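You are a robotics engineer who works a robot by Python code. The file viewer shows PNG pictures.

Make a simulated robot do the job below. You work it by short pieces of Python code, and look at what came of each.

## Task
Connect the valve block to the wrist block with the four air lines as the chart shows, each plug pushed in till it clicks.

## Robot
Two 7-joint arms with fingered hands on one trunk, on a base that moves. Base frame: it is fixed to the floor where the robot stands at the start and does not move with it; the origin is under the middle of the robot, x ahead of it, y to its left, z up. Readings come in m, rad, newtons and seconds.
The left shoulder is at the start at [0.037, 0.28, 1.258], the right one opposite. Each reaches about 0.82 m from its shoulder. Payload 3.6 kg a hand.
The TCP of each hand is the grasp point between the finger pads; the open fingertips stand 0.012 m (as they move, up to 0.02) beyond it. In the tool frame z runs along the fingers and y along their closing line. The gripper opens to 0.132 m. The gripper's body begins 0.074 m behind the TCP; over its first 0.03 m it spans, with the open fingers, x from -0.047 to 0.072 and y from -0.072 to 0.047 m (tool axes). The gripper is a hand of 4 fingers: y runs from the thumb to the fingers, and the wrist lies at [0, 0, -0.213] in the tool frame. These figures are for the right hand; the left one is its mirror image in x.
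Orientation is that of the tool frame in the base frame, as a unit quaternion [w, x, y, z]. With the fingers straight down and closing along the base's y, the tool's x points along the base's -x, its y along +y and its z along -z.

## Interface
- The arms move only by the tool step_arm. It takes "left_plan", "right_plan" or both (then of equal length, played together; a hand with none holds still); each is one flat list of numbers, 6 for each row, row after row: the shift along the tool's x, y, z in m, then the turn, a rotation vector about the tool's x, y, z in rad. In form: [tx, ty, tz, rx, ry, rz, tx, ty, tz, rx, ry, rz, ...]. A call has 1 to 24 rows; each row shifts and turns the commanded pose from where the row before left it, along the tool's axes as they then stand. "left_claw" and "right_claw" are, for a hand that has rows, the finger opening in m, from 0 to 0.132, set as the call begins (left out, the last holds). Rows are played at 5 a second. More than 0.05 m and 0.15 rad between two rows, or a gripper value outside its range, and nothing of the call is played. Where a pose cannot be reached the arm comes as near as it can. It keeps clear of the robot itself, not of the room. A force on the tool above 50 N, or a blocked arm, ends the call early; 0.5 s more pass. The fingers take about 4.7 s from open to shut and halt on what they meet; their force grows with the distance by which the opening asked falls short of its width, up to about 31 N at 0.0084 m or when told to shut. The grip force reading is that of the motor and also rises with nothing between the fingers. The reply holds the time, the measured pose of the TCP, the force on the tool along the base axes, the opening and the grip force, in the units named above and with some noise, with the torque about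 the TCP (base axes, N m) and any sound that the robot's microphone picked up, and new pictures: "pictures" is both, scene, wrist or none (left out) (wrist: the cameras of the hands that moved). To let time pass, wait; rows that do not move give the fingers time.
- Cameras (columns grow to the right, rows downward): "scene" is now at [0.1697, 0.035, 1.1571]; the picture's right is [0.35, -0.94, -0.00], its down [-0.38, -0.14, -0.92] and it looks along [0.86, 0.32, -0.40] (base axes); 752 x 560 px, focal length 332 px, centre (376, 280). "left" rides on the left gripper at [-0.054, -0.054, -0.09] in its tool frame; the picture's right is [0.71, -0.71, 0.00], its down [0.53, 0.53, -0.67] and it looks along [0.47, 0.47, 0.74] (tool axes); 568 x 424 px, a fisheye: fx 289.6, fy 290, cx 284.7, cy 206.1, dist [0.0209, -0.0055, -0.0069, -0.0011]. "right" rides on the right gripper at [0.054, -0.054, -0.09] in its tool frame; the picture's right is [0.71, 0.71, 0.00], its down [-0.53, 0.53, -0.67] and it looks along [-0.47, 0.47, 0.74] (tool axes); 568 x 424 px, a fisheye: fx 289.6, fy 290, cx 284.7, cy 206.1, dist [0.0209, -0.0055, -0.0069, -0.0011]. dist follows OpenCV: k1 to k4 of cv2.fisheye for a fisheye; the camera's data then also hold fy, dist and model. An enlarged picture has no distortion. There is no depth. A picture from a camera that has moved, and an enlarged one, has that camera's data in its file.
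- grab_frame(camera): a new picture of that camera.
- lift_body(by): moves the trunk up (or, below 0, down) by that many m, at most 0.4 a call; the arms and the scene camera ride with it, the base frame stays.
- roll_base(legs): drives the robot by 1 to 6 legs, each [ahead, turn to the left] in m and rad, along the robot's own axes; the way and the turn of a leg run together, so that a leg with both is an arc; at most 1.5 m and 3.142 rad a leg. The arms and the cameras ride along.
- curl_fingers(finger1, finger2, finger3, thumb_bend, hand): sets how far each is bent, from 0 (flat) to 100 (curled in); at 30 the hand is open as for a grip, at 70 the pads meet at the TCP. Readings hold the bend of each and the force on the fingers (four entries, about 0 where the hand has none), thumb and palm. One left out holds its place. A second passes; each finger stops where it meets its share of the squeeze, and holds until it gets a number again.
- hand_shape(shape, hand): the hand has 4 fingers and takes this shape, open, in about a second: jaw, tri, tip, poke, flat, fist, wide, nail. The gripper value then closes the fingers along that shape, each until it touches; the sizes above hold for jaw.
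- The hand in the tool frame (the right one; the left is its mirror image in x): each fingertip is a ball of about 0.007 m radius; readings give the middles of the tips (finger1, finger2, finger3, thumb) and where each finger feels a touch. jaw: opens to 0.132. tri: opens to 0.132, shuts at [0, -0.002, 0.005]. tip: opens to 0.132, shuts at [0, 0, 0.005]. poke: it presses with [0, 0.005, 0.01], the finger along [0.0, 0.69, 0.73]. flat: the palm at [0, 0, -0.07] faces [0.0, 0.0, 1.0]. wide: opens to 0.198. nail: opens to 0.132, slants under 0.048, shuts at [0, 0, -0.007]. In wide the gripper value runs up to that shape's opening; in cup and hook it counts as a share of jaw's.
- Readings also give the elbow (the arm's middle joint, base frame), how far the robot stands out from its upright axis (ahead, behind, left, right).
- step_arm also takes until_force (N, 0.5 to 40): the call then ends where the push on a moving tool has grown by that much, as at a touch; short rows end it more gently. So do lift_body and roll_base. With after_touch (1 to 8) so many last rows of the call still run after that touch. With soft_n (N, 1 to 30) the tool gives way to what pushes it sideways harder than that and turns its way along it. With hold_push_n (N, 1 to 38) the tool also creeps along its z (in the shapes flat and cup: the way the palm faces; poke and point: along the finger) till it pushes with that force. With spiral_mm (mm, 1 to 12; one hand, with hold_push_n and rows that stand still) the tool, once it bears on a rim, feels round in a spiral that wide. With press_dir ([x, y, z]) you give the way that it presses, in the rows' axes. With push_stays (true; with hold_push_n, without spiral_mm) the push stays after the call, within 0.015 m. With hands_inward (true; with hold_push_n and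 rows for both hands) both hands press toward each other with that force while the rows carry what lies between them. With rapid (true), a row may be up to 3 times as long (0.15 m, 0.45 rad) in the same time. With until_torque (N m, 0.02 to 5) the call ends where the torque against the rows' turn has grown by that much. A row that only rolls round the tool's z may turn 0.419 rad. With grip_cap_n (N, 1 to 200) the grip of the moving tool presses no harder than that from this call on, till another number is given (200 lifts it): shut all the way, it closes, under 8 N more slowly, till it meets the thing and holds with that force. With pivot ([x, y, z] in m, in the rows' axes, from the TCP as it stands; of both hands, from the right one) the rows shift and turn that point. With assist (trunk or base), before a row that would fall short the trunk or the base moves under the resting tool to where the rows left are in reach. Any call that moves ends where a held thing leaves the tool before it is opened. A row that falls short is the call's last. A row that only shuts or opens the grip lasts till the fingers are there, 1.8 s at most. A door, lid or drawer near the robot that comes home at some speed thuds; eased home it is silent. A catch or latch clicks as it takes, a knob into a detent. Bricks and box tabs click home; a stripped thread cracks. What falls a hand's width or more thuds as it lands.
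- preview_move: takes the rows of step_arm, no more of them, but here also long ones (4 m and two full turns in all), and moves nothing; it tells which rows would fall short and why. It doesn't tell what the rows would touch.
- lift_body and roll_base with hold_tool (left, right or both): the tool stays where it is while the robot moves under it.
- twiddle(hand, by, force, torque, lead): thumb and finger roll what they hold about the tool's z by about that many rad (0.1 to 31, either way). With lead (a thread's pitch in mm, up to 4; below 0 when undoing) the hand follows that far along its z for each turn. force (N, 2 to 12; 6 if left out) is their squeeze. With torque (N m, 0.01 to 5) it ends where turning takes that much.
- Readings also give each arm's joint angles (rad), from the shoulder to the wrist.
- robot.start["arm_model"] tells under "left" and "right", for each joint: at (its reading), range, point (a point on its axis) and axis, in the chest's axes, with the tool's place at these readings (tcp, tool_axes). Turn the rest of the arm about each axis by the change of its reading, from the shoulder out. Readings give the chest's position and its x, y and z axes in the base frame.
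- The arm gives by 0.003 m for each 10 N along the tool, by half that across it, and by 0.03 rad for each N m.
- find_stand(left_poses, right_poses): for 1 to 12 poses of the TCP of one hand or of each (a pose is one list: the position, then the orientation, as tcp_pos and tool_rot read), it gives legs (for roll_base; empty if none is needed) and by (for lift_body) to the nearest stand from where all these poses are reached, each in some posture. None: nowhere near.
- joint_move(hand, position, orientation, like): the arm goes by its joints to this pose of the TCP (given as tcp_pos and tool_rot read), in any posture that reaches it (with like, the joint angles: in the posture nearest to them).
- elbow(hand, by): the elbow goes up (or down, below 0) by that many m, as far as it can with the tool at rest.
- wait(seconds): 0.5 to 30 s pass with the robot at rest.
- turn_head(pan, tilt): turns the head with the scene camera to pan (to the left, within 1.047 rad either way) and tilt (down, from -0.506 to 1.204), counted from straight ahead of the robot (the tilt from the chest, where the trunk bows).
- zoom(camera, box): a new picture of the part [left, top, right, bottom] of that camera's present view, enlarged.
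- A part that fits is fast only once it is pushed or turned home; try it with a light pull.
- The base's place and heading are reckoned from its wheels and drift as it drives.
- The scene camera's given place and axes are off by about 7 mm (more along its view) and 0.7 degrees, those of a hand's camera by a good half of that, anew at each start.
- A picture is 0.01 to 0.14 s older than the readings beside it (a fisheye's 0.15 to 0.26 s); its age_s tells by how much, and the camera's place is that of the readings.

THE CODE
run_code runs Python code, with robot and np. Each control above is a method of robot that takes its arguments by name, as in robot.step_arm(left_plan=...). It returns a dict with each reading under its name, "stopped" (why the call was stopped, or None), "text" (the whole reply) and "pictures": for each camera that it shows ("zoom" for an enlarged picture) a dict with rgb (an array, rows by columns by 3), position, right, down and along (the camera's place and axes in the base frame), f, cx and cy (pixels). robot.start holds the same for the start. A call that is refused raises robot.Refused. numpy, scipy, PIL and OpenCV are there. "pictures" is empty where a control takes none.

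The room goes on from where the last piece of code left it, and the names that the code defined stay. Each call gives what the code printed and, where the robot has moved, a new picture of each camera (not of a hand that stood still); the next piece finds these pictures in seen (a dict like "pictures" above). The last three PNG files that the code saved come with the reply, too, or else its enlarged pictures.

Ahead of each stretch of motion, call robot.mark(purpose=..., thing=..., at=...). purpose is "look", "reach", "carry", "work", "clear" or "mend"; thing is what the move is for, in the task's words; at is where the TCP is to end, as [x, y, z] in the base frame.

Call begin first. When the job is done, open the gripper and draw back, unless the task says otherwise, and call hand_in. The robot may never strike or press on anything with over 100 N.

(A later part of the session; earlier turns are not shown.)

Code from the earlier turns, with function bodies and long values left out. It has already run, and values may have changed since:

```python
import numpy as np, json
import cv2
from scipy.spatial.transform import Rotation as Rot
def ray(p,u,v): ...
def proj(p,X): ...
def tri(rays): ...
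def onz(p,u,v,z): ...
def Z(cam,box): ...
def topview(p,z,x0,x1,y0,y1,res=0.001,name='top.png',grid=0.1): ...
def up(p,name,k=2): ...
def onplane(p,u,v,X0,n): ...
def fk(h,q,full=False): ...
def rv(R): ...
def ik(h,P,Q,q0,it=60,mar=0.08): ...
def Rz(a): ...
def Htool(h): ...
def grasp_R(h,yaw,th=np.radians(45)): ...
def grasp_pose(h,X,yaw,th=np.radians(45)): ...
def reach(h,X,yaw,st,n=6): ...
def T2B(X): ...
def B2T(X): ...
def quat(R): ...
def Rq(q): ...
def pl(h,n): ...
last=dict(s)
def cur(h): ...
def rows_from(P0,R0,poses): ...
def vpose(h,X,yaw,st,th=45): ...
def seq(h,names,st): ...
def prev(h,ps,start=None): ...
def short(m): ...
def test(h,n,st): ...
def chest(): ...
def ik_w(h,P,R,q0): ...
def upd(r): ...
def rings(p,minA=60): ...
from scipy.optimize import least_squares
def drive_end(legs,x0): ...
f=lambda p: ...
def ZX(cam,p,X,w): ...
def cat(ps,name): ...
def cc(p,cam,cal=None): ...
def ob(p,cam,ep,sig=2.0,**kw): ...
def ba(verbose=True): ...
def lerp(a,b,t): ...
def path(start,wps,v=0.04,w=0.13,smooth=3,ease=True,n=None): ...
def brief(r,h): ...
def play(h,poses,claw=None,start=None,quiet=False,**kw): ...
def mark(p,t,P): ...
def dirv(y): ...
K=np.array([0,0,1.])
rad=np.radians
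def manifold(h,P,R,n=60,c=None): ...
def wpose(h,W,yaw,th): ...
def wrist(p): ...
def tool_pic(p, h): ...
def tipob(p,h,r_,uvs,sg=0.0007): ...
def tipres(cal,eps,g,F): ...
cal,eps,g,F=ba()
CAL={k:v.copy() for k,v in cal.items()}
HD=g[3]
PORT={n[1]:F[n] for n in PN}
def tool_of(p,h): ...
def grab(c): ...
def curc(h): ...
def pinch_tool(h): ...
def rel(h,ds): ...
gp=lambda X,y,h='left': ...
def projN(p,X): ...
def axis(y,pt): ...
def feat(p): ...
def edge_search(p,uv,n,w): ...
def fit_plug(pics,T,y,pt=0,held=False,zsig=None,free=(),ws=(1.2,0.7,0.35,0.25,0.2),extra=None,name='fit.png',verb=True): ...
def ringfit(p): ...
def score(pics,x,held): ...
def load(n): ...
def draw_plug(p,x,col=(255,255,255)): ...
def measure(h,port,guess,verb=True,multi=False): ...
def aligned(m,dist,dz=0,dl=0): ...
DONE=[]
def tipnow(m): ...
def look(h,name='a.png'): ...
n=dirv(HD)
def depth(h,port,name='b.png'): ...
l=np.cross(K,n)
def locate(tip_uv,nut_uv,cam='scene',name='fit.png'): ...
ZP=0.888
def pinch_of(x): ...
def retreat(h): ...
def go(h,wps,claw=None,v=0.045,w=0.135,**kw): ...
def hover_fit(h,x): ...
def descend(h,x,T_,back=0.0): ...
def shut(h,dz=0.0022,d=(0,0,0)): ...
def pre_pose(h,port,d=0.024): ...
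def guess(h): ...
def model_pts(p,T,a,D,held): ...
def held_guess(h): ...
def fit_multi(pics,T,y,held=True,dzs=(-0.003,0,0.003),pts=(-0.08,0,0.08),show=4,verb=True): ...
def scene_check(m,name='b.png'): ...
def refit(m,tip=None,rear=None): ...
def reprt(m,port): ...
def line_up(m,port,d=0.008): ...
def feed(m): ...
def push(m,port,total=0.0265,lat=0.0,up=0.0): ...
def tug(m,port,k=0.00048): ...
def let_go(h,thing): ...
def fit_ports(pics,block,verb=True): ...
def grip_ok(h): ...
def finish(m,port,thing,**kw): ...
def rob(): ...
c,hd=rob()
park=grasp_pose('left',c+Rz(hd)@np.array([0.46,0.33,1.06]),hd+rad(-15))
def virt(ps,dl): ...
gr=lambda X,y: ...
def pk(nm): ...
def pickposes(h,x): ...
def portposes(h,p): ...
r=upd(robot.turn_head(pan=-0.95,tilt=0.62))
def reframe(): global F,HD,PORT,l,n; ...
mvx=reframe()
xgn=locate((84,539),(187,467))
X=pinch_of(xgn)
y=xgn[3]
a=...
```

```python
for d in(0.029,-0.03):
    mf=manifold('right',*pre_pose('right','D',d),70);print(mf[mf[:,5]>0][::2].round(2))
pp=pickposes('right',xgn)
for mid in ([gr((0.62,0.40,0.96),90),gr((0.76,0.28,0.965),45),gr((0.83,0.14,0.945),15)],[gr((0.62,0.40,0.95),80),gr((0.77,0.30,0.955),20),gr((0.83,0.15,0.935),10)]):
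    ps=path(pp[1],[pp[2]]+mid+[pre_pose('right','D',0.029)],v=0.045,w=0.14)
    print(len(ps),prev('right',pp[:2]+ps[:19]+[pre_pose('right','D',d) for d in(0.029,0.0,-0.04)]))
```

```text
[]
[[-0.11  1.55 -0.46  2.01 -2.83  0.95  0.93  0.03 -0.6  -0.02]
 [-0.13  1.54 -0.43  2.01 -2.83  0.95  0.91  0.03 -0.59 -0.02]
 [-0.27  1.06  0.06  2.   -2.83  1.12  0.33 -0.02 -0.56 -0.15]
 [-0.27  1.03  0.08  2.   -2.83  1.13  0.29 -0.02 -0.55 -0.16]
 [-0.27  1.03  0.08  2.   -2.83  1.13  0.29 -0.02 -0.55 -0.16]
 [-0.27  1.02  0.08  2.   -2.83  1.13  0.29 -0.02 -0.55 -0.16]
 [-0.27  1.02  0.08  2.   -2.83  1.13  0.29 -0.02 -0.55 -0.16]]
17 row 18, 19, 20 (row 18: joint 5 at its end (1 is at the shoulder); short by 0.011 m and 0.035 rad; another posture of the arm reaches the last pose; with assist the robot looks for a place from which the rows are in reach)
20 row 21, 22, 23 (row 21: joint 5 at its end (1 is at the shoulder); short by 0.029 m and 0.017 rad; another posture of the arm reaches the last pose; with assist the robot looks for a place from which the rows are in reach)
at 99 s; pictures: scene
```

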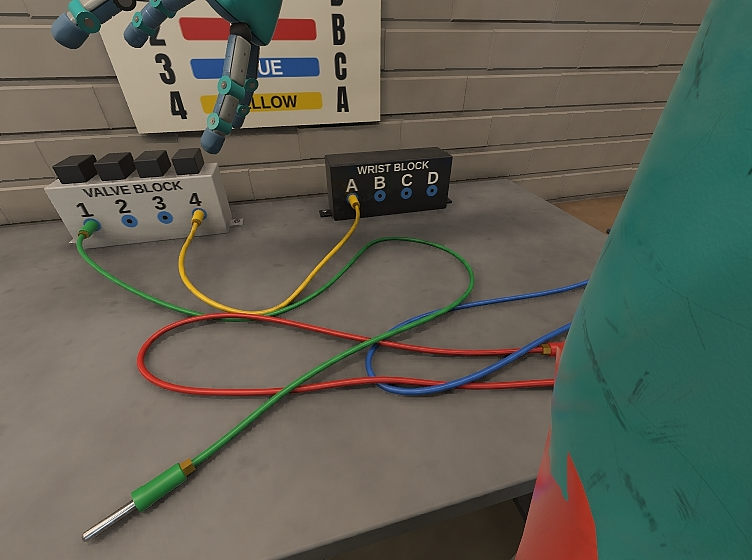

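```python
def gpose(h,X,yaw,th=45,roll=0):
    R=Rot.from_rotvec(dirv(yaw)*rad(roll)).as_matrix()@grasp_R(h,yaw,rad(th));return np.array(X)-R@pinch_tool(h),R
def pre_pose(h,port,d=0.029,roll=0):
    R=gpose(h,(0,0,0),HD,48.5,roll)[1];return PORT[port]-d*dirv(HD)+0.002*K-R@Htool(h)@np.array([0.0212,0,0.045]),R
gr=lambda X,y,roll=0:gpose('right',X,rad(y),45,roll)
for roll in(15,25):
    mf=manifold('right',*pre_pose('right','D',0.029,roll),40);print(mf[mf[:,5]>0][::3].round(2))
    mid=[gr((0.62,0.40,0.96),90),gr((0.76,0.28,0.965),45,roll/2),gr((0.82,0.15,0.945),15,roll)]
    ps=path(pp[1],[pp[2]]+mid+[pre_pose('right','D',0.029,roll)],v=0.045,w=0.14)
    print(roll,len(ps),prev('right',pp[:2]+ps[:19]+[pre_pose('right','D',d,roll) for d in(0.029,0.0,-0.04)]))
for nm in('Bf','Bn'):
    mf=manifold('right',*pickposes('right',pk(nm))[1],50);print(nm,'\n',mf[::3].round(2))
mf=manifold('right',*pre_pose('right','3',-0.038,0),30);print('3\n',mf[::3].round(2))
```

```text
[[ 1.44  1.78 -2.49  2.19  2.81  0.86  1.98  0.08 -0.58  0.08]
 [ 1.22  1.81 -2.25  2.2   2.83  0.85  1.93  0.07 -0.58  0.08]
 [-0.51  0.81  0.28  2.17 -2.79  0.95  0.27 -0.1  -0.51 -0.19]]
15 18 None
[[ 1.11  1.84 -2.2   2.16  2.58  0.77  2.25  0.06 -0.59  0.07]
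 [-0.61  1.69 -0.26  2.13  2.83  0.66  1.86 -0.01 -0.59  0.03]
 [-0.64  1.03  0.21  2.12 -2.82  0.67  0.66 -0.11 -0.54 -0.12]
 [-0.17  0.11  0.81  2.15 -2.57  1.24 -0.6  -0.02 -0.34 -0.31]
 [ 2.75  2.06  2.54  2.05  2.63  0.67  2.04  0.02 -0.58  0.05]]
25 18 None
Bf 
 [[ 1.33  1.62 -2.53  2.34  0.78 -1.35 -0.58  0.12 -0.58  0.06]
 [ 0.2   1.72 -1.23  2.36  0.78 -1.57 -0.8   0.05 -0.59  0.03]
 [-0.42  0.12  0.48  2.33 -0.52 -1.94 -2.61 -0.09 -0.33 -0.29]
 [ 2.93  2.17  2.33  2.23  0.67 -1.61 -0.91  0.02 -0.58  0.02]
 [ 1.32  1.62 -2.53  2.34 -2.36  1.35  2.56  0.12 -0.58  0.06]
 [-0.45  0.18  0.43  2.33  2.68  1.98  0.61 -0.1  -0.35 -0.28]
 [-0.41  0.11  0.48  2.33  2.62  1.94  0.53 -0.09 -0.33 -0.29]
 [-0.05 -0.31  0.93  2.35  2.34  1.57  0.06  0.02 -0.21 -0.3 ]
 [ 0.05 -0.37  1.05  2.36  2.32  1.49 -0.02  0.05 -0.19 -0.3 ]
 [ 2.94  2.17  2.32  2.23 -2.47  1.6   2.24  0.02 -0.58  0.02]
 [ 2.75  2.22  2.53  2.24 -2.51  1.65  2.17  0.   -0.58  0.01]]
Bn 
 [[ 1.23  1.61 -2.53  2.43  0.69 -1.4  -0.45  0.12 -0.58  0.05]
 [ 1.22  1.61 -2.52  2.43  0.69 -1.4  -0.46  0.12 -0.58  0.05]
 [-0.61  1.47 -0.35  2.42  0.61 -1.81 -0.97 -0.04 -0.59 -0.03]
 [-0.46 -0.1   0.56  2.43 -0.61 -1.8  -2.75 -0.1  -0.26 -0.29]
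 [-0.28 -0.31  0.78  2.44 -0.71 -1.63 -2.97 -0.04 -0.21 -0.3 ]
 [ 1.22 -0.16  2.52  2.43 -0.4  -0.71  1.99  0.3  -0.2  -0.14]
 [ 1.23  1.61 -2.54  2.43 -2.46  1.4   2.69  0.12 -0.58  0.05]
 [-0.72  1.22 -0.13  2.41 -2.69  1.95  1.92 -0.1  -0.56 -0.08]
 [-0.35 -0.24  0.7   2.43  2.46  1.69  0.25 -0.06 -0.22 -0.3 ]
 [ 1.02 -0.36  2.28  2.44  2.55  0.85 -0.8   0.25 -0.16 -0.19]
 [ 1.21 -0.18  2.51  2.43  2.72  0.72 -1.13  0.3  -0.19 -0.14]]
3
 [[ 1.7   0.25 -2.54  0.98  1.43 -0.79 -1.83  0.35 -0.24  0.03]
 [ 0.84 -0.05  0.01  0.97 -0.64 -1.25 -2.94  0.27 -0.23 -0.19]
 [ 1.27  0.46 -1.48  0.99 -2.53  1.26  0.99  0.34 -0.33 -0.06]]
at 99 s; pictures: scene
```

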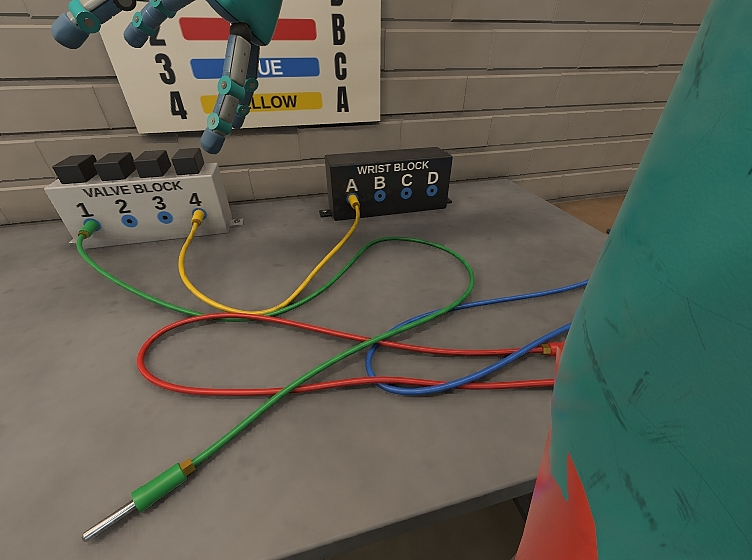

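```python
def trace(h,ps,q=None,step=3):
    q=np.array(last[h+'_joint angles']) if q is None else q
    for i,(P,R) in enumerate(ps):
        q,e=ik_w(h,P,R,q)
        if i%step==step-1 or i==len(ps)-1:print('   ',P,q.round(2),round(e,4))
    return q
for roll in(-15,-25):
    mid=[gr((0.62,0.40,0.96),90),gr((0.76,0.28,0.965),45,roll/2),gr((0.82,0.15,0.945),15,roll)]
    ps=path(pp[1],[pp[2]]+mid+[pre_pose('right','D',0.029,roll)],v=0.045,w=0.14)
    print(roll,len(ps),prev('right',pp[:2]+ps[:19]+[pre_pose('right','D',d,roll) for d in(0.029,0.0,-0.04)]))
    q=trace('right',path(cur('right'),pp[:2])+ps+[pre_pose('right','D',-0.03,roll)],step=5)
```

```text
-15 18 row 19, 20, 21, 22 (row 19: joint 5 at its end (1 is at the shoulder); short by 0.021 m and 0.035 rad; another posture of the arm reaches the last pose; with assist the robot looks for a place from which the rows are in reach)
    [0.5678 0.428  1.0157] [ 1.    1.26 -1.25  2.32 -2.03  0.61 -0.51] 0.0
    [0.4679 0.4238 0.9014] [ 0.84  0.94 -1.42  2.19 -2.3   0.57 -0.64] 0.0
    [0.5836 0.4069 0.9649] [ 0.68  1.2  -1.1   2.37 -2.5   0.76 -0.15] 0.0
    [0.7105 0.3294 0.9763] [ 0.13  1.15 -0.47  2.43 -2.71  1.19  0.05] 0.0003
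    [0.8063 0.1957 0.964 ] [ 0.32  1.56 -0.85  2.4  -2.78  1.38  0.79] 0.0071
    [0.9195 0.133  0.9357] [ 0.52  1.61 -1.16  2.03 -2.78  1.17  0.92] 0.0069
-25 18 None
    [0.5678 0.428  1.0157] [ 1.    1.26 -1.25  2.32 -2.03  0.61 -0.51] 0.0
    [0.4679 0.4238 0.9014] [ 0.84  0.94 -1.42  2.19 -2.3   0.57 -0.64] 0.0
    [0.5856 0.4064 0.9652] [ 0.67  1.2  -1.1   2.37 -2.51  0.77 -0.14] 0.0
    [0.712  0.3281 0.9762] [ 0.    0.78 -0.23  2.43 -2.77  1.41 -0.34] 0.0003
    [0.8056 0.1976 0.9634] [ 1.68  1.34 -2.49  2.38 -2.78  1.36  1.32] 0.0031
    [0.9191 0.1352 0.9349] [ 1.55  1.39 -2.48  2.   -2.75  1.18  1.3 ] 0.0001
at 99 s; pictures: scene
```

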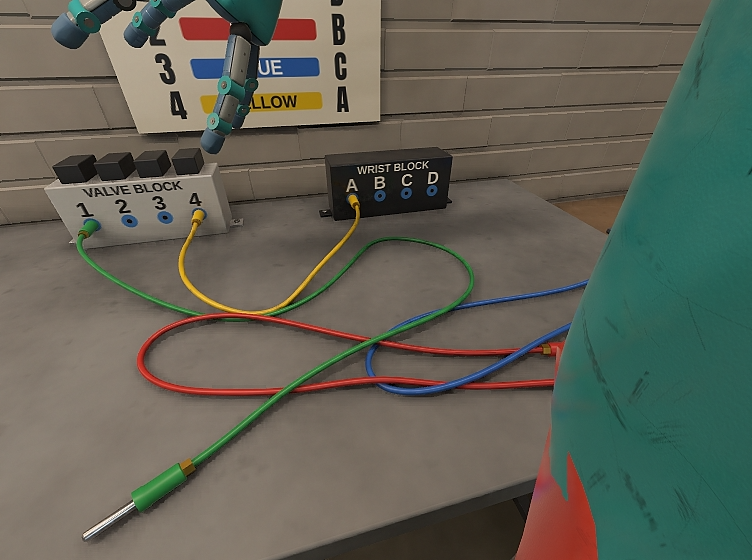

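```python
pb=pickposes('right',pk('Bf'))
for roll in(12,20,-25):
    a=pp+[gr((0.62,0.40,0.96),90),gr((0.76,0.28,0.96),45,roll/2),gr((0.82,0.15,0.94),15,roll)]+[pre_pose('right','D',d,roll) for d in(0.029,0.0,-0.04)]
    P,R=pre_pose('right','D',-0.03,roll);a+=[(P-0.04*n+0.04*K,R),gpose('right',(0.83,0.02,0.95),rad(-15),30),gpose('right',(0.76,-0.05,0.94),rad(-50),35)]+pb+[gpose('right',(0.76,0.02,0.95),rad(-40),32),gpose('right',(0.76,0.3,0.96),rad(15),38)]+[pre_pose('right','3',d,0) for d in(0.029,0.0,-0.04)]
    print(roll,len(a),prev('right',a))
```

```text
12 20 None
20 20 None
-25 20 row 6 (row 6: joint 5 at its end (1 is at the shoulder); short by 0.143 m and 0.559 rad; another posture of the arm reaches the last pose; with assist the robot looks for a place from which the rows are in reach)
at 99 s; pictures: scene
```

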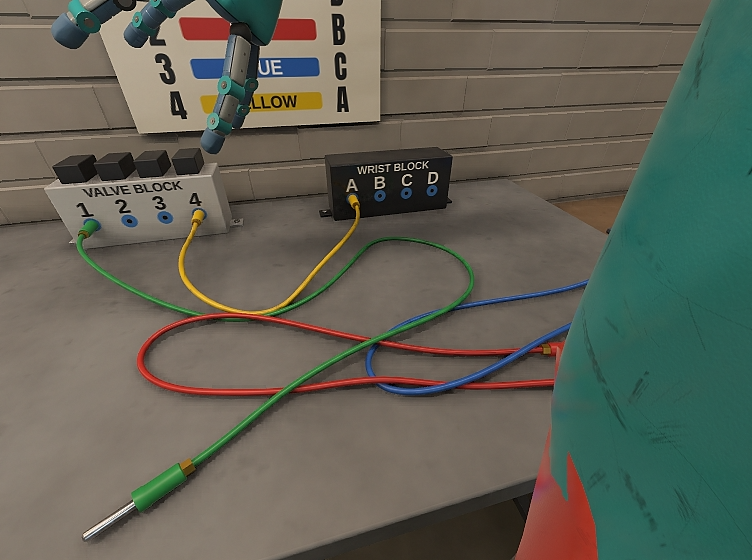

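```python
mark('reach','second green air line plug',pp[1][0])
r=go('right',[grasp_pose('right',X+[0.02,0,0.07],y),grasp_pose('right',X+0.035*K,y)],claw=0.040,v=0.022)
if r:
    xg2,T_=hover_fit('right',xgn);r3a=Z('right',[165,90,385,310]);up(r3a,'a.png')
    a=cc(tool_pic(r3a,'right'),'right')
    for t_ in [(0.0269,0,.005),(0,.0269,.005),(-0.0269,0,.005),(0,-.0269,.005)]:print(t_,proj(a,t_)*2)
```

```text
15 rows None
stopped: None t 102.3
  tcp_pos [0.4692, 0.4238, 0.9356] | force [-0.2, 0.0, 0.3] | ft_torque [0.01, -0.01, 0.01] | width 0.0394 | grasp_force 0.1 | bend [58.0, 58.0, 58.0, 58.0] | finger forces [0.0, 0.0, 0.0, 0.0, 0.0, 0.1] | fingertips [[0.0263, -0.0007, 0.0044], [-0.0002, 0.0263, 0.0041], [-0.0259, -0.0002, 0.0048], [-0.0005, -0.0277, 0.0056]] | joint angles [0.867, 0.972, -1.353, 2.265, -2.241, 0.646, -0.62]
  * right joints allow a turn about the tool's z of : [4.712, -3.142]
   {'stem': (13, -0.0), 'tip': (7, 0.0), 'front': (13, 0.0), 'rear': (9, 0.2), 'nut': (5, -0.5), 'collar': (6, 0.6), 'body': (14, 0.8)}
plug [0.437  0.4594 0.8853 2.2661 0.003 ] moved by [-0.0022  0.0001 -0.0025  0.0164]
(0.0269, 0, 0.005) [819.7958 320.0196]
(0, 0.0269, 0.005) [785.117  656.2844]
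(-0.0269, 0, 0.005) [405.0796 657.4958]
(0, -0.0269, 0.005) [351.3679 322.213 ]
at 102 s; pictures: scene, right, fit.png, a.png
```

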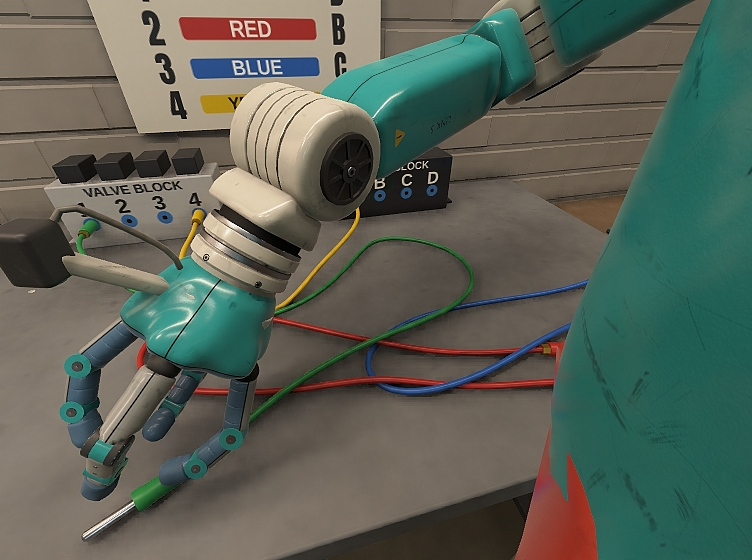

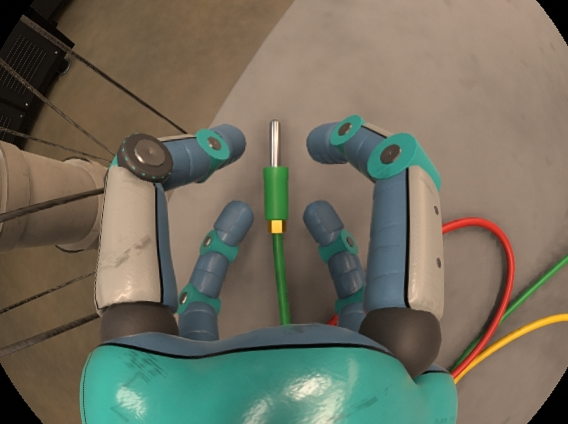

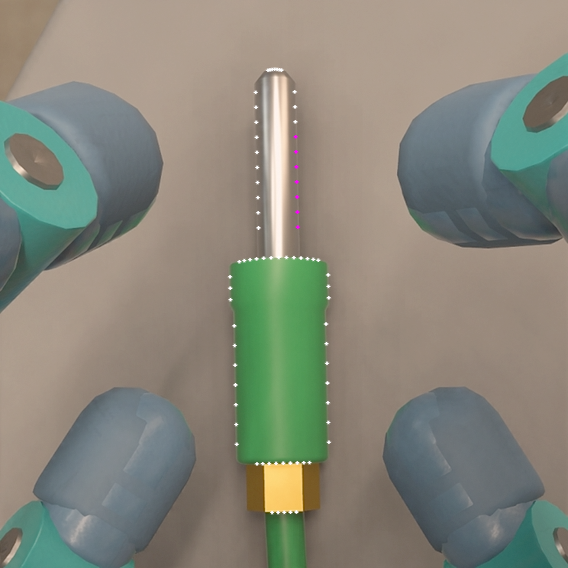

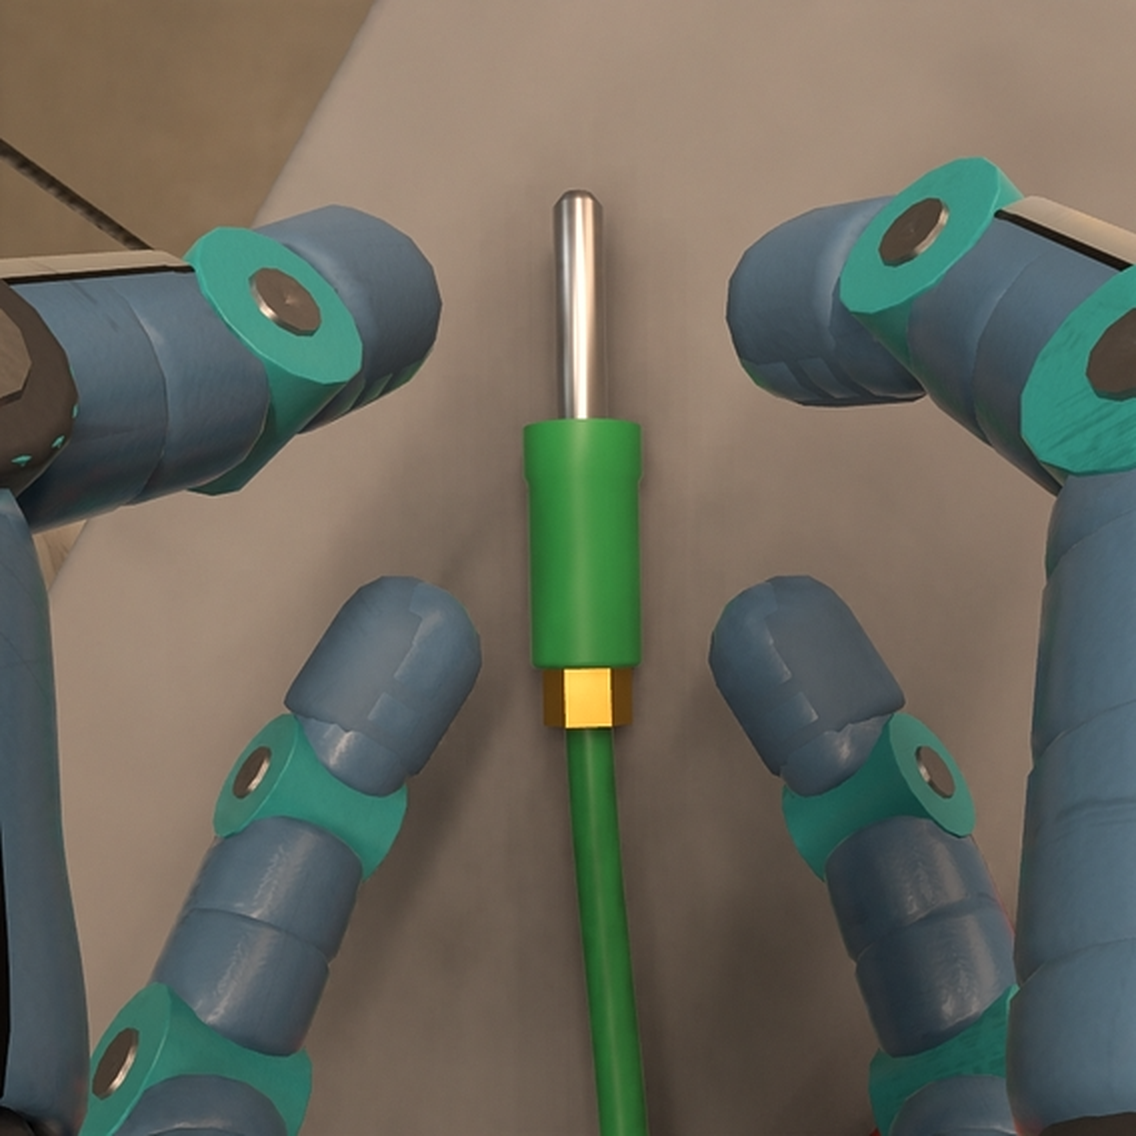

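```python
CAL['right'][2]-=0.002
r=descend('right',xg2,T_,back=0.001)
```

```text
stopped: stopped in row 9 (right hand): the force on the tool changed by as much as was asked; the commanded pose now lies on the row's line, as far along as the tool got t 105.2
  tcp_pos [0.4669, 0.4235, 0.9022] | force [0.6, -0.4, 1.5] | ft_torque [-0.06, -0.01, 0.0] | width 0.0319 | grasp_force 0.0 | bend [61.0, 61.0, 61.0, 60.0] | finger forces [0.0, 0.8, 1.2, 0.0, 0.0, 0.0] | fingertips [[0.0228, 0.0001, 0.0049], [-0.0001, 0.0223, 0.0046], [-0.0221, -0.0013, 0.0056], [0.0007, -0.0231, 0.0051]] | joint angles [0.815, 0.93, -1.388, 2.185, -2.276, 0.59, -0.684]
  * right_touch : [None, [-0.0046, 0.0265, 0.0099], [-0.0268, 0.0044, 0.008], None]
  * right joints allow a turn about the tool's z of : [4.887, -3.142]
  * stopped in row 9 (right hand) : the force on the tool changed by as much as was asked; the commanded pose now lies on the row's line, as far along as the tool got
tool-goal mm [ 2.3 -0.3  2.5]
at 105 s; pictures: scene, right, a.png
```

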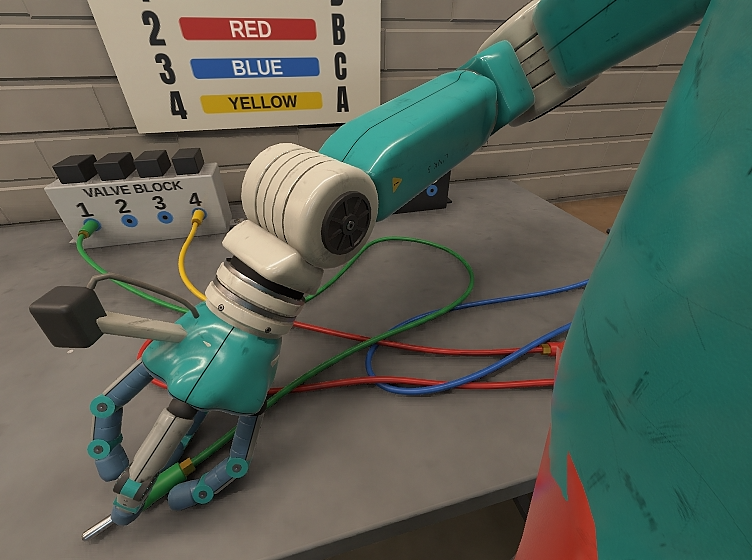

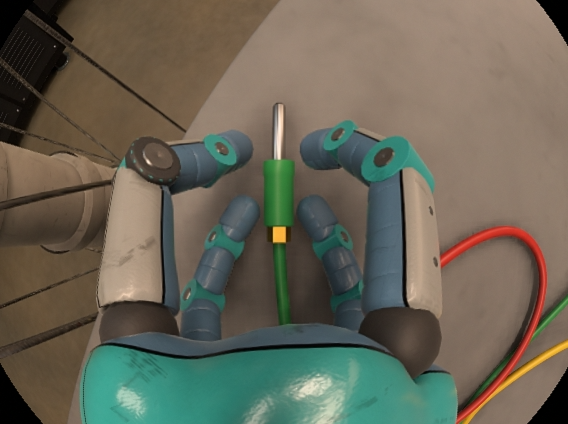

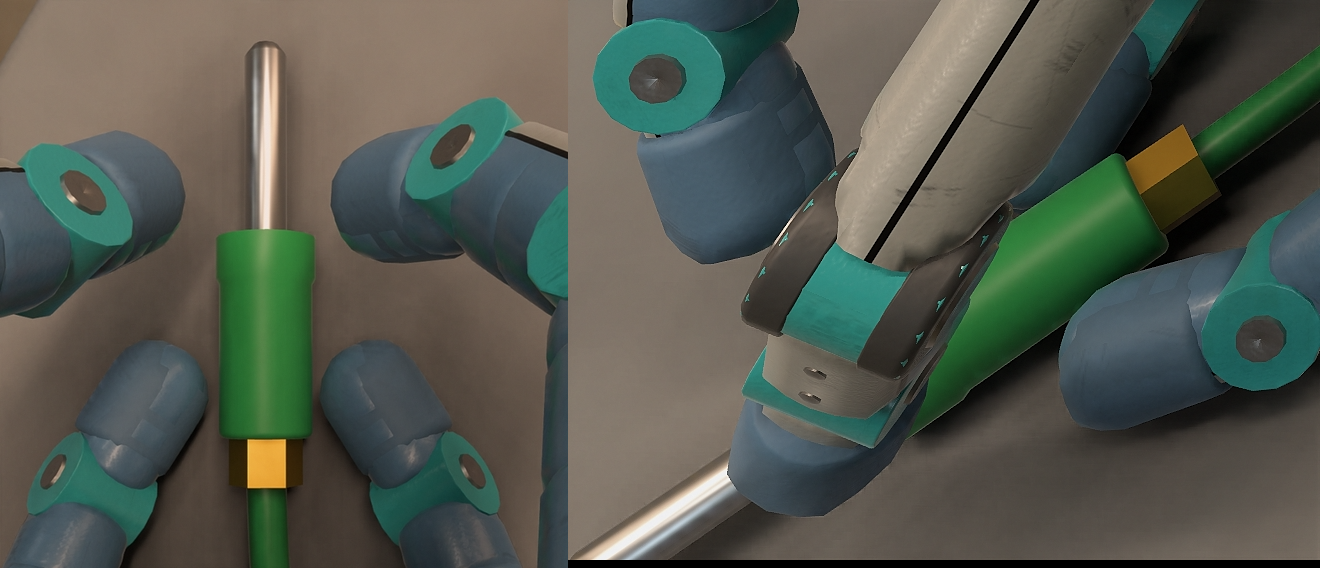

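```python
r=shut('right',0.0022,d=-0.0015*dirv(y))
if grip_ok('right'):
    roll=16
    mark('carry','second green plug to wrist block port D',pre_pose('right','D',-0.03,roll)[0]);P,R=cur('right')
    r=go('right',[(P+0.045*K,R),gr((0.62,0.40,0.965),90),gr((0.76,0.28,0.965),45,roll/2),gr((0.82,0.15,0.94),15,roll),pre_pose('right','D',0.029,roll)],v=0.032,w=0.11)
    if r and not r['stopped']: m=measure('right','D',held_guess('right'),multi=True);scene_check(m)
```

```text
stopped: None t 107.1
  tcp_pos [0.4655, 0.4237, 0.9007] | force [-0.3, -0.8, 0.8] | ft_torque [0.0, 0.02, 0.0] | width 0.0062 | grasp_force 6.9 | bend [70.0, 64.0, 65.0, 70.0] | finger forces [0.1, 4.1, 3.1, 0.1, 0.0, 0.1] | fingertips [[0.007, -0.0002, 0.0052], [0.0006, 0.0169, 0.0049], [-0.0162, 0.0008, 0.0037], [-0.0006, -0.0051, 0.0049]] | joint angles [0.81, 0.934, -1.391, 2.183, -2.278, 0.585, -0.689]
  * right_mean force : [-0.24, 0.32, 1.48]
  * right_touch : [None, [-0.0025, 0.0137, 0.0045], [-0.0129, 0.0035, 0.0053], None]
  * right joints allow a turn about the tool's z of : [4.887, -3.142]
[0.4666 0.4238 0.9011]
at 107 s; pictures: scene, right, a.png
```

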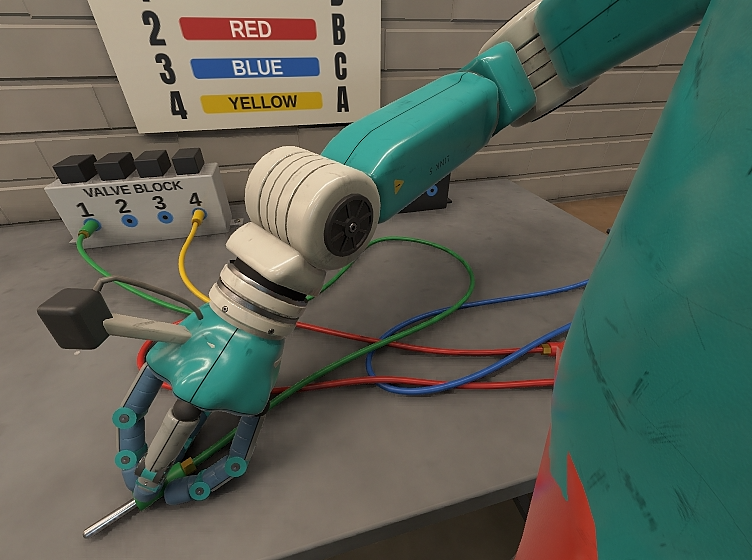

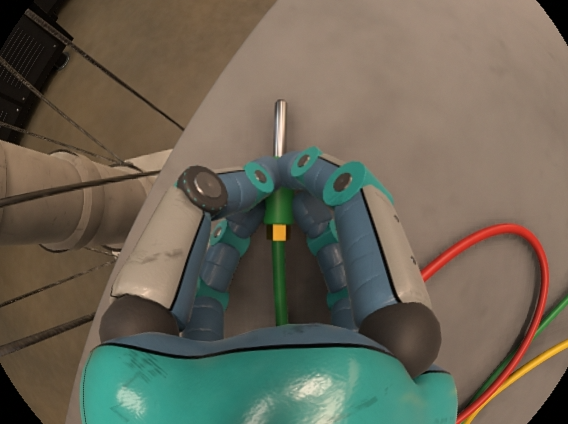

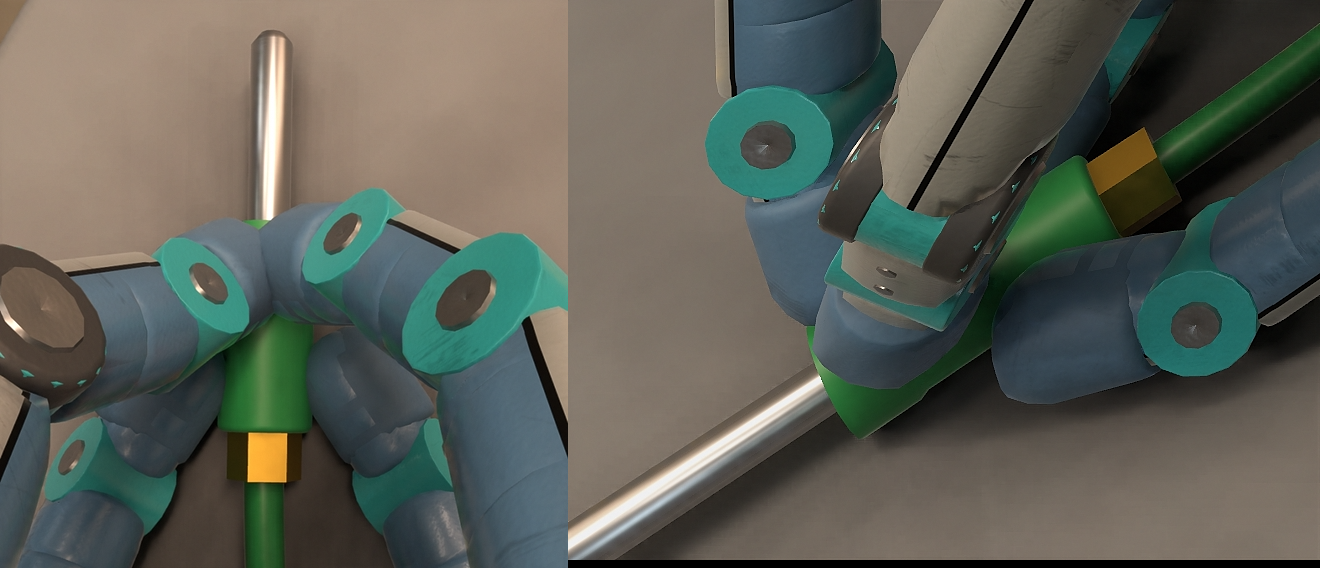

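```python
r=play('right',rel('right',[0*K]*4),claw=0.0)
a=Z('right',[200,95,370,265]);b=ZX('scene',cc(grab('scene'),'scene'),cur('right')[0]-0.005*K,130);cat([a,b],'a.png')
```

```text
stopped: None t 108.4
  tcp_pos [0.4655, 0.4237, 0.901] | force [-1.0, 0.2, 1.6] | ft_torque [0.01, 0.03, 0.0] | width 0.0053 | grasp_force 17.1 | bend [70.0, 65.0, 66.0, 70.0] | finger forces [0.0, 14.0, 13.0, 0.1, 0.1, 0.1] | fingertips [[0.007, -0.0002, 0.0052], [-0.0007, 0.0159, 0.004], [-0.0143, 0.0005, 0.0041], [0.0001, -0.0032, 0.0036]] | joint angles [0.812, 0.934, -1.391, 2.183, -2.276, 0.583, -0.689]
  * right_mean force : [-0.4, -0.46, 1.26]
  * right_touch : [None, [-0.0028, 0.0141, 0.005], [-0.0114, 0.004, 0.0054], None]
  * right joints allow a turn about the tool's z of : [4.887, -3.142]
at 108 s; pictures: scene, a.png
```

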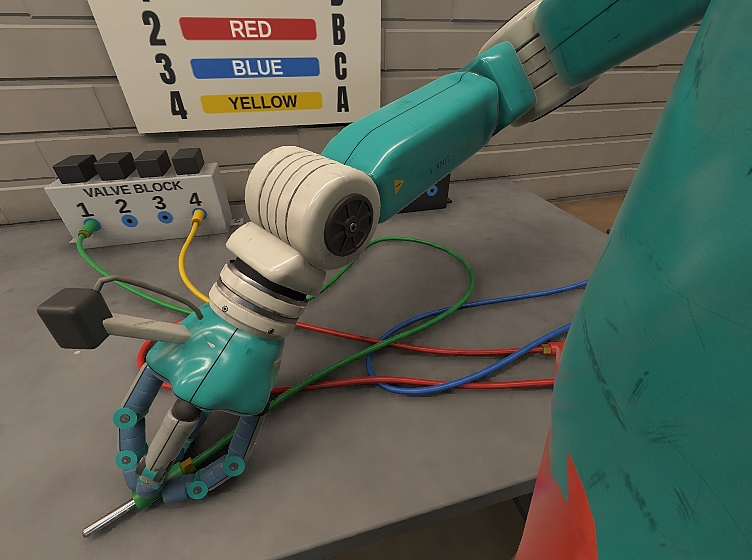

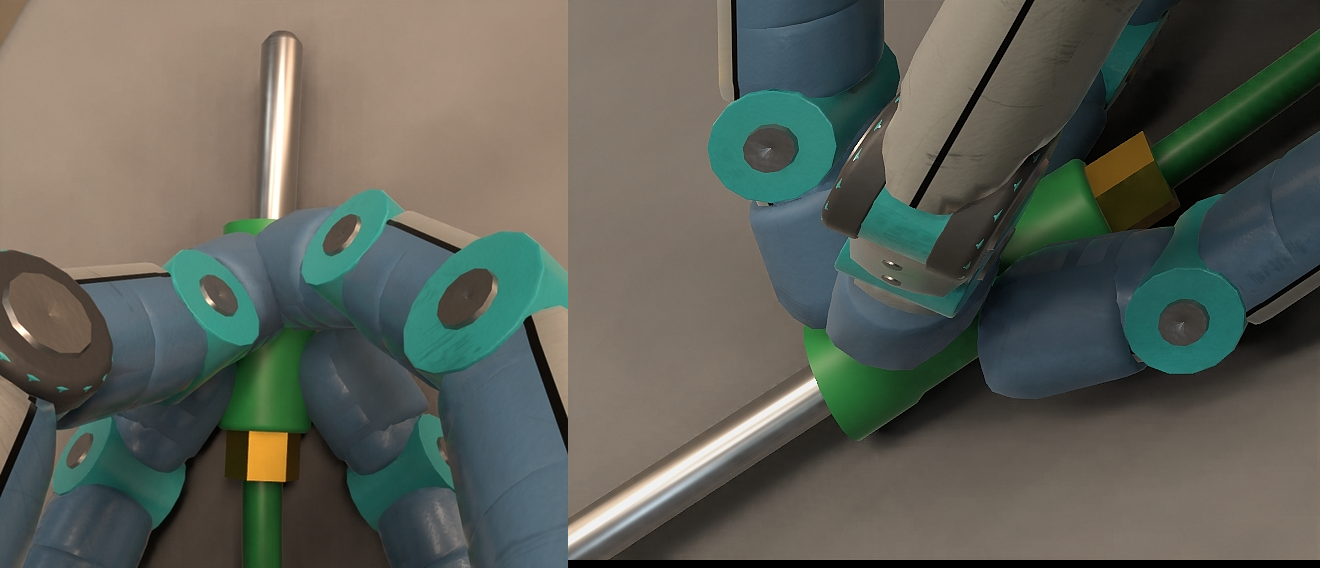

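```python
roll=16
mark('carry','second green plug to wrist block port D',pre_pose('right','D',-0.03,roll)[0]);P,R=cur('right')
r=go('right',[(P+0.045*K,R),gr((0.62,0.40,0.965),90),gr((0.76,0.28,0.965),45,roll/2),gr((0.82,0.15,0.94),15,roll),pre_pose('right','D',0.029,roll)],v=0.032,w=0.11,claw=0.0)
if r and not r['stopped']: m=measure('right','D',held_guess('right'),multi=True);scene_check(m)
```

```text
22 rows None
stopped: None t 113.3
  tcp_pos [0.8649, 0.1165, 0.9347] | force [-0.2, 1.0, -0.4] | ft_torque [0.01, -0.03, 0.01] | width 0.0054 | grasp_force 21.5 | bend [70.0, 65.0, 67.0, 70.0] | finger forces [0.0, 22.4, 18.6, 0.1, 0.0, 0.1] | fingertips [[0.007, -0.0002, 0.0052], [-0.0007, 0.0159, 0.004], [-0.0129, -0.0004, 0.0042], [-0.0004, -0.0009, 0.0037]] | joint angles [-0.571, 1.059, 0.161, 2.155, -2.854, 0.85, 0.595]
  * right_touch : [None, [-0.0026, 0.0134, 0.007], [-0.0128, 0.0036, 0.0072], None]
  * right joints allow a turn about the tool's z of : [4.189, -3.665]
    cand 62.3 [ 0.912   0.1259  0.9206  0.0878 -0.025 ]
    cand 62.3 [ 0.912   0.1259  0.9206  0.0876 -0.0276]
    cand 59.6 [ 0.9122  0.1261  0.9201  0.0855 -0.019 ]
   {'stem': (20, -0.5), 'tip': (7, -0.0), 'front': (10, -0.3), 'rear': (9, -0.0), 'nut': (5, 0.2), 'body': (5, 0.4), 'collar': (3, 0.2)}
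   {'stem': (12, -0.8), 'tip': (7, -0.0), 'front': (7, -0.3), 'rear': (0, -0.0), 'nut': (0, -0.0), 'body': (0, 0.6), 'collar': (3, 0.2)}
   {'stem': (0, -0.2), 'tip': (0, -0.0), 'front': (9, -0.3), 'rear': (9, -0.5), 'nut': (5, 0.5), 'body': (4, 0.5), 'collar': (3, 0.2)}
ports ['B', 'C', 'D'] [0.9362 0.1337 0.9207 0.1797 0.0105] d [-0.0014  0.001   0.0004] mad 0.27 ring 10.526
tip-port mm [-25.22  -3.3   -0.1 ] yaw -0.0957 pitch -0.0241  in tool [ 0.0219 -0.0058  0.0442] [ 0.6643 -0.1043  0.7402]
at 113 s; pictures: scene, right, fit.png, b.png
```

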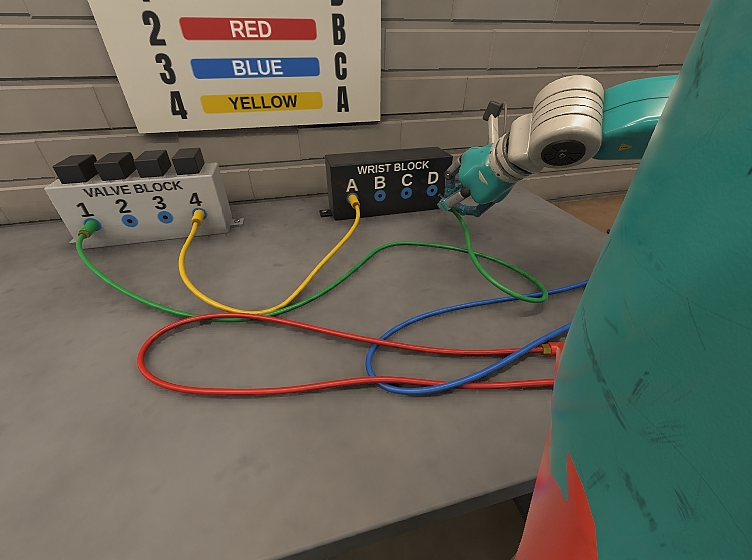

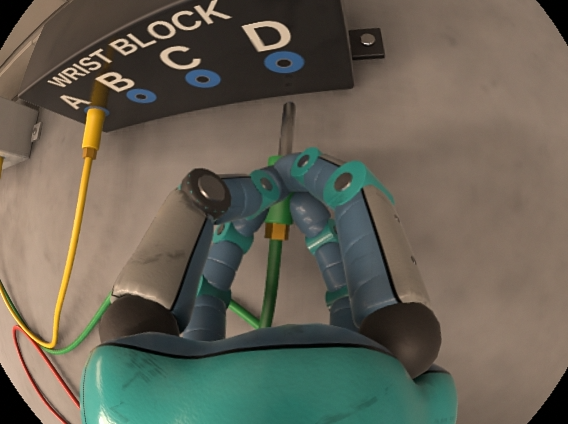

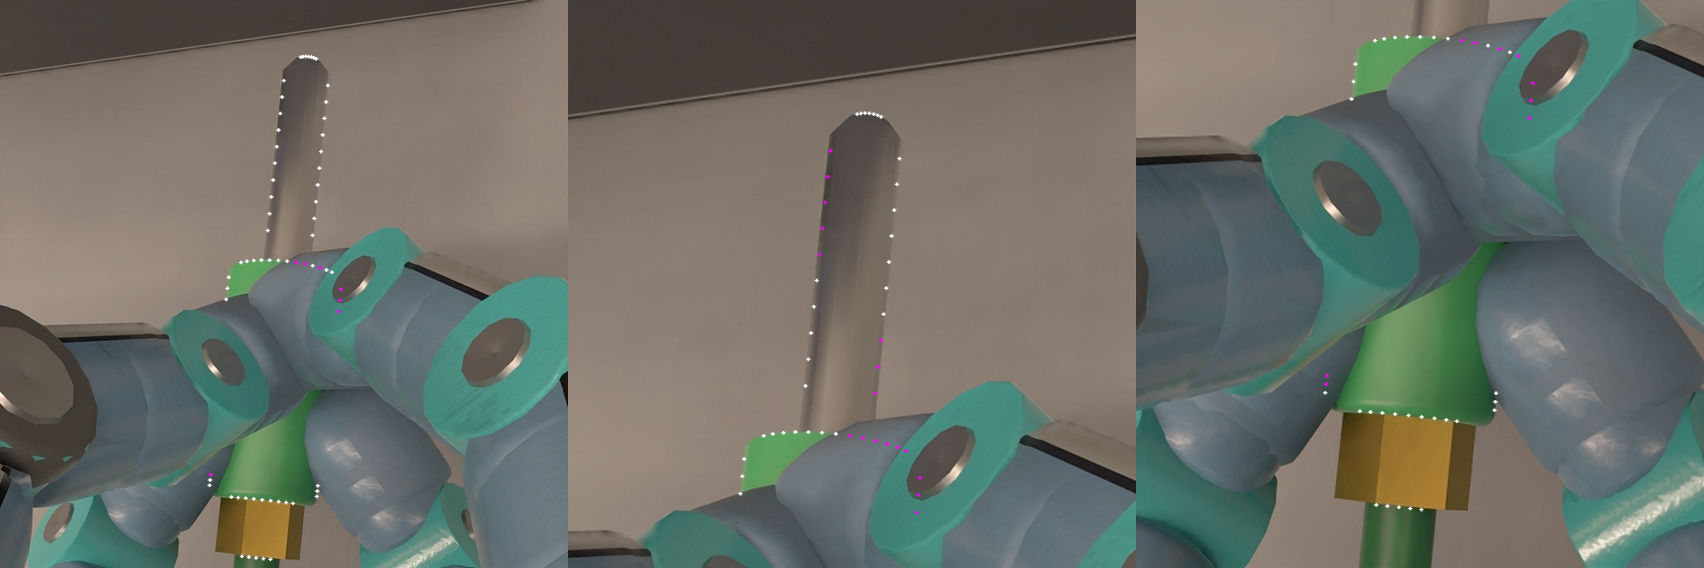

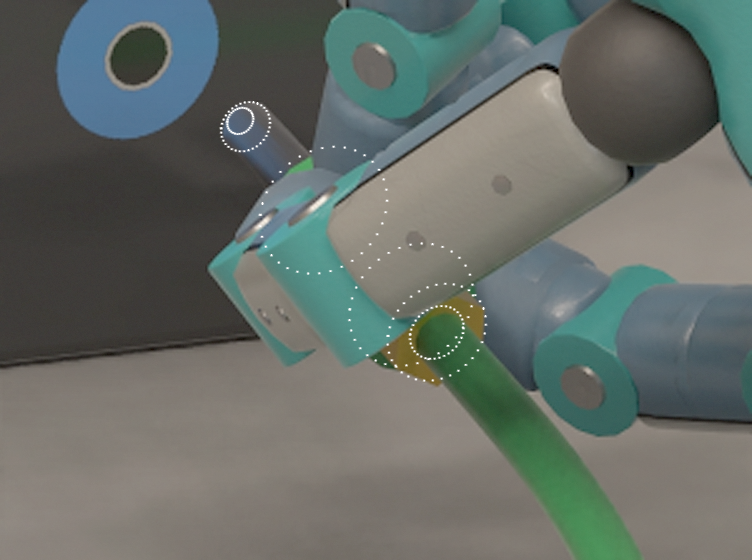

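```python
def enter(m,port,thing):
    mm=prev(m['h'],[aligned(m,d) for d in(0.008,0,-0.012,-0.025,-0.04)],start=(m['P'],m['R']));print(mm)
    if not mm:
        mark('work',thing,aligned(m,-0.030)[0])
        e=line_up(m,port)
        if np.abs(e[1:]).max()<2.5: return feed(m)
r=enter(m,'D','push second green plug into port D')
```

```text
None
ports ['B', 'C', 'D', 'D'] [0.9315 0.1253 0.9288 0.1462 0.0113] d [-0.0061 -0.0073  0.0086] mad 13.86 ring 11.304
tip-port mm [-1.26  5.16 -8.55] -0.0038862926821330857 0.00024655217544044823
at 115 s; pictures: scene, right, b.png
```

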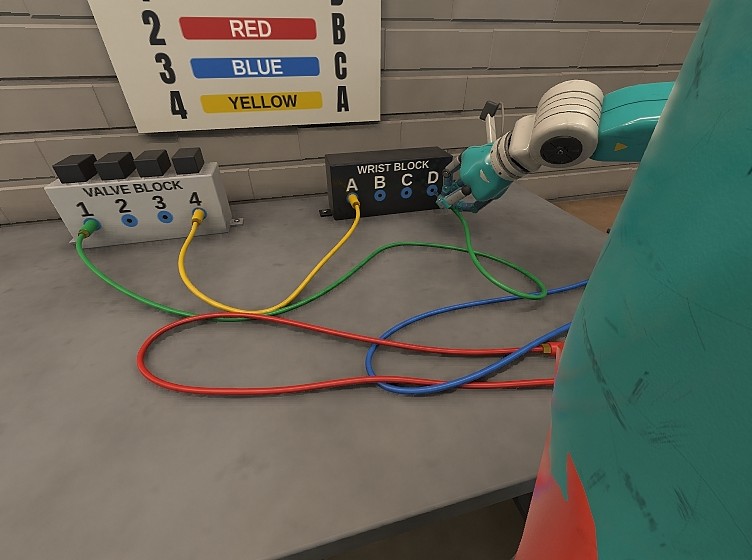

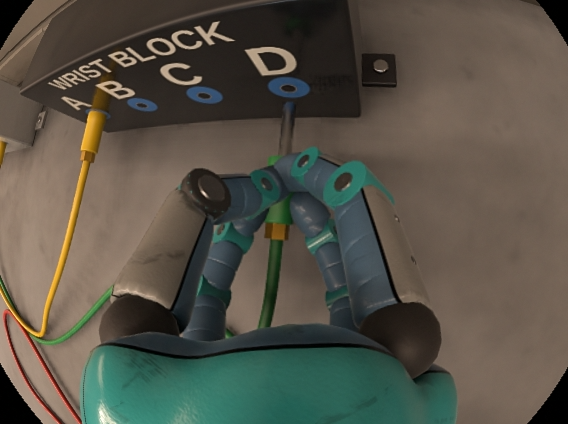

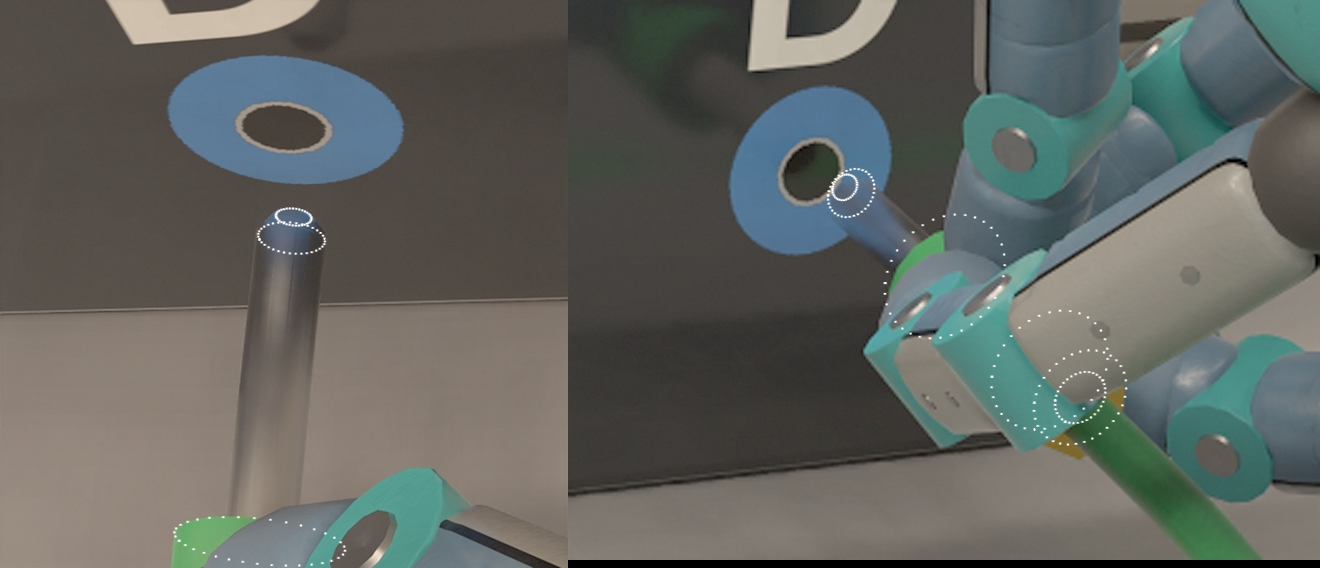

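```python
_ringfit=ringfit
def ringfit(p):
    out=[];n_=dirv(HD)
    for pts in _ringfit(p):
        X=np.array([onplane(p,u,v,PORT['A'],n_) for u,v in pts]);rr=np.linalg.norm(X-X.mean(0),axis=1)
        if 0.0085<np.median(rr)<0.0125: out.append(pts)
    return out
e=reprt(m,'D')
if np.abs(e[1:]).max()<3.2: r=feed(m)
```

```text
ports ['B', 'C', 'D'] [0.9373 0.133  0.9212 0.1802 0.0105] d [-0.0003  0.0003  0.001 ] mad 0.29 ring 10.497
tip-port mm [-8.33 -1.35 -0.98] -0.0038862926821330857 0.00024655217544044823
stopped: None t 117.3
  tcp_pos [0.9007, 0.1231, 0.9339] | force [-2.6, -0.7, -0.3] | ft_torque [0.03, 0.09, 0.0] | width 0.0053 | grasp_force 31.1 | bend [70.0, 65.0, 67.0, 70.0] | finger forces [0.1, 26.8, 19.8, 0.0, 0.0, 0.0] | fingertips [[0.007, -0.0002, 0.0052], [-0.0007, 0.0159, 0.004], [-0.0135, 0.0007, 0.0039], [-0.0001, 0.0005, 0.0032]] | joint angles [-0.508, 1.061, 0.185, 2.014, -2.69, 0.71, 0.365]
  * right_touch : [None, [-0.0031, 0.0142, 0.0067], [-0.0121, 0.0038, 0.0064], None]
  * right joints allow a turn about the tool's z of : [4.363, -3.665]
[10.2  1.   0.3]
at 117 s; pictures: scene, right, b.png, a.png
```

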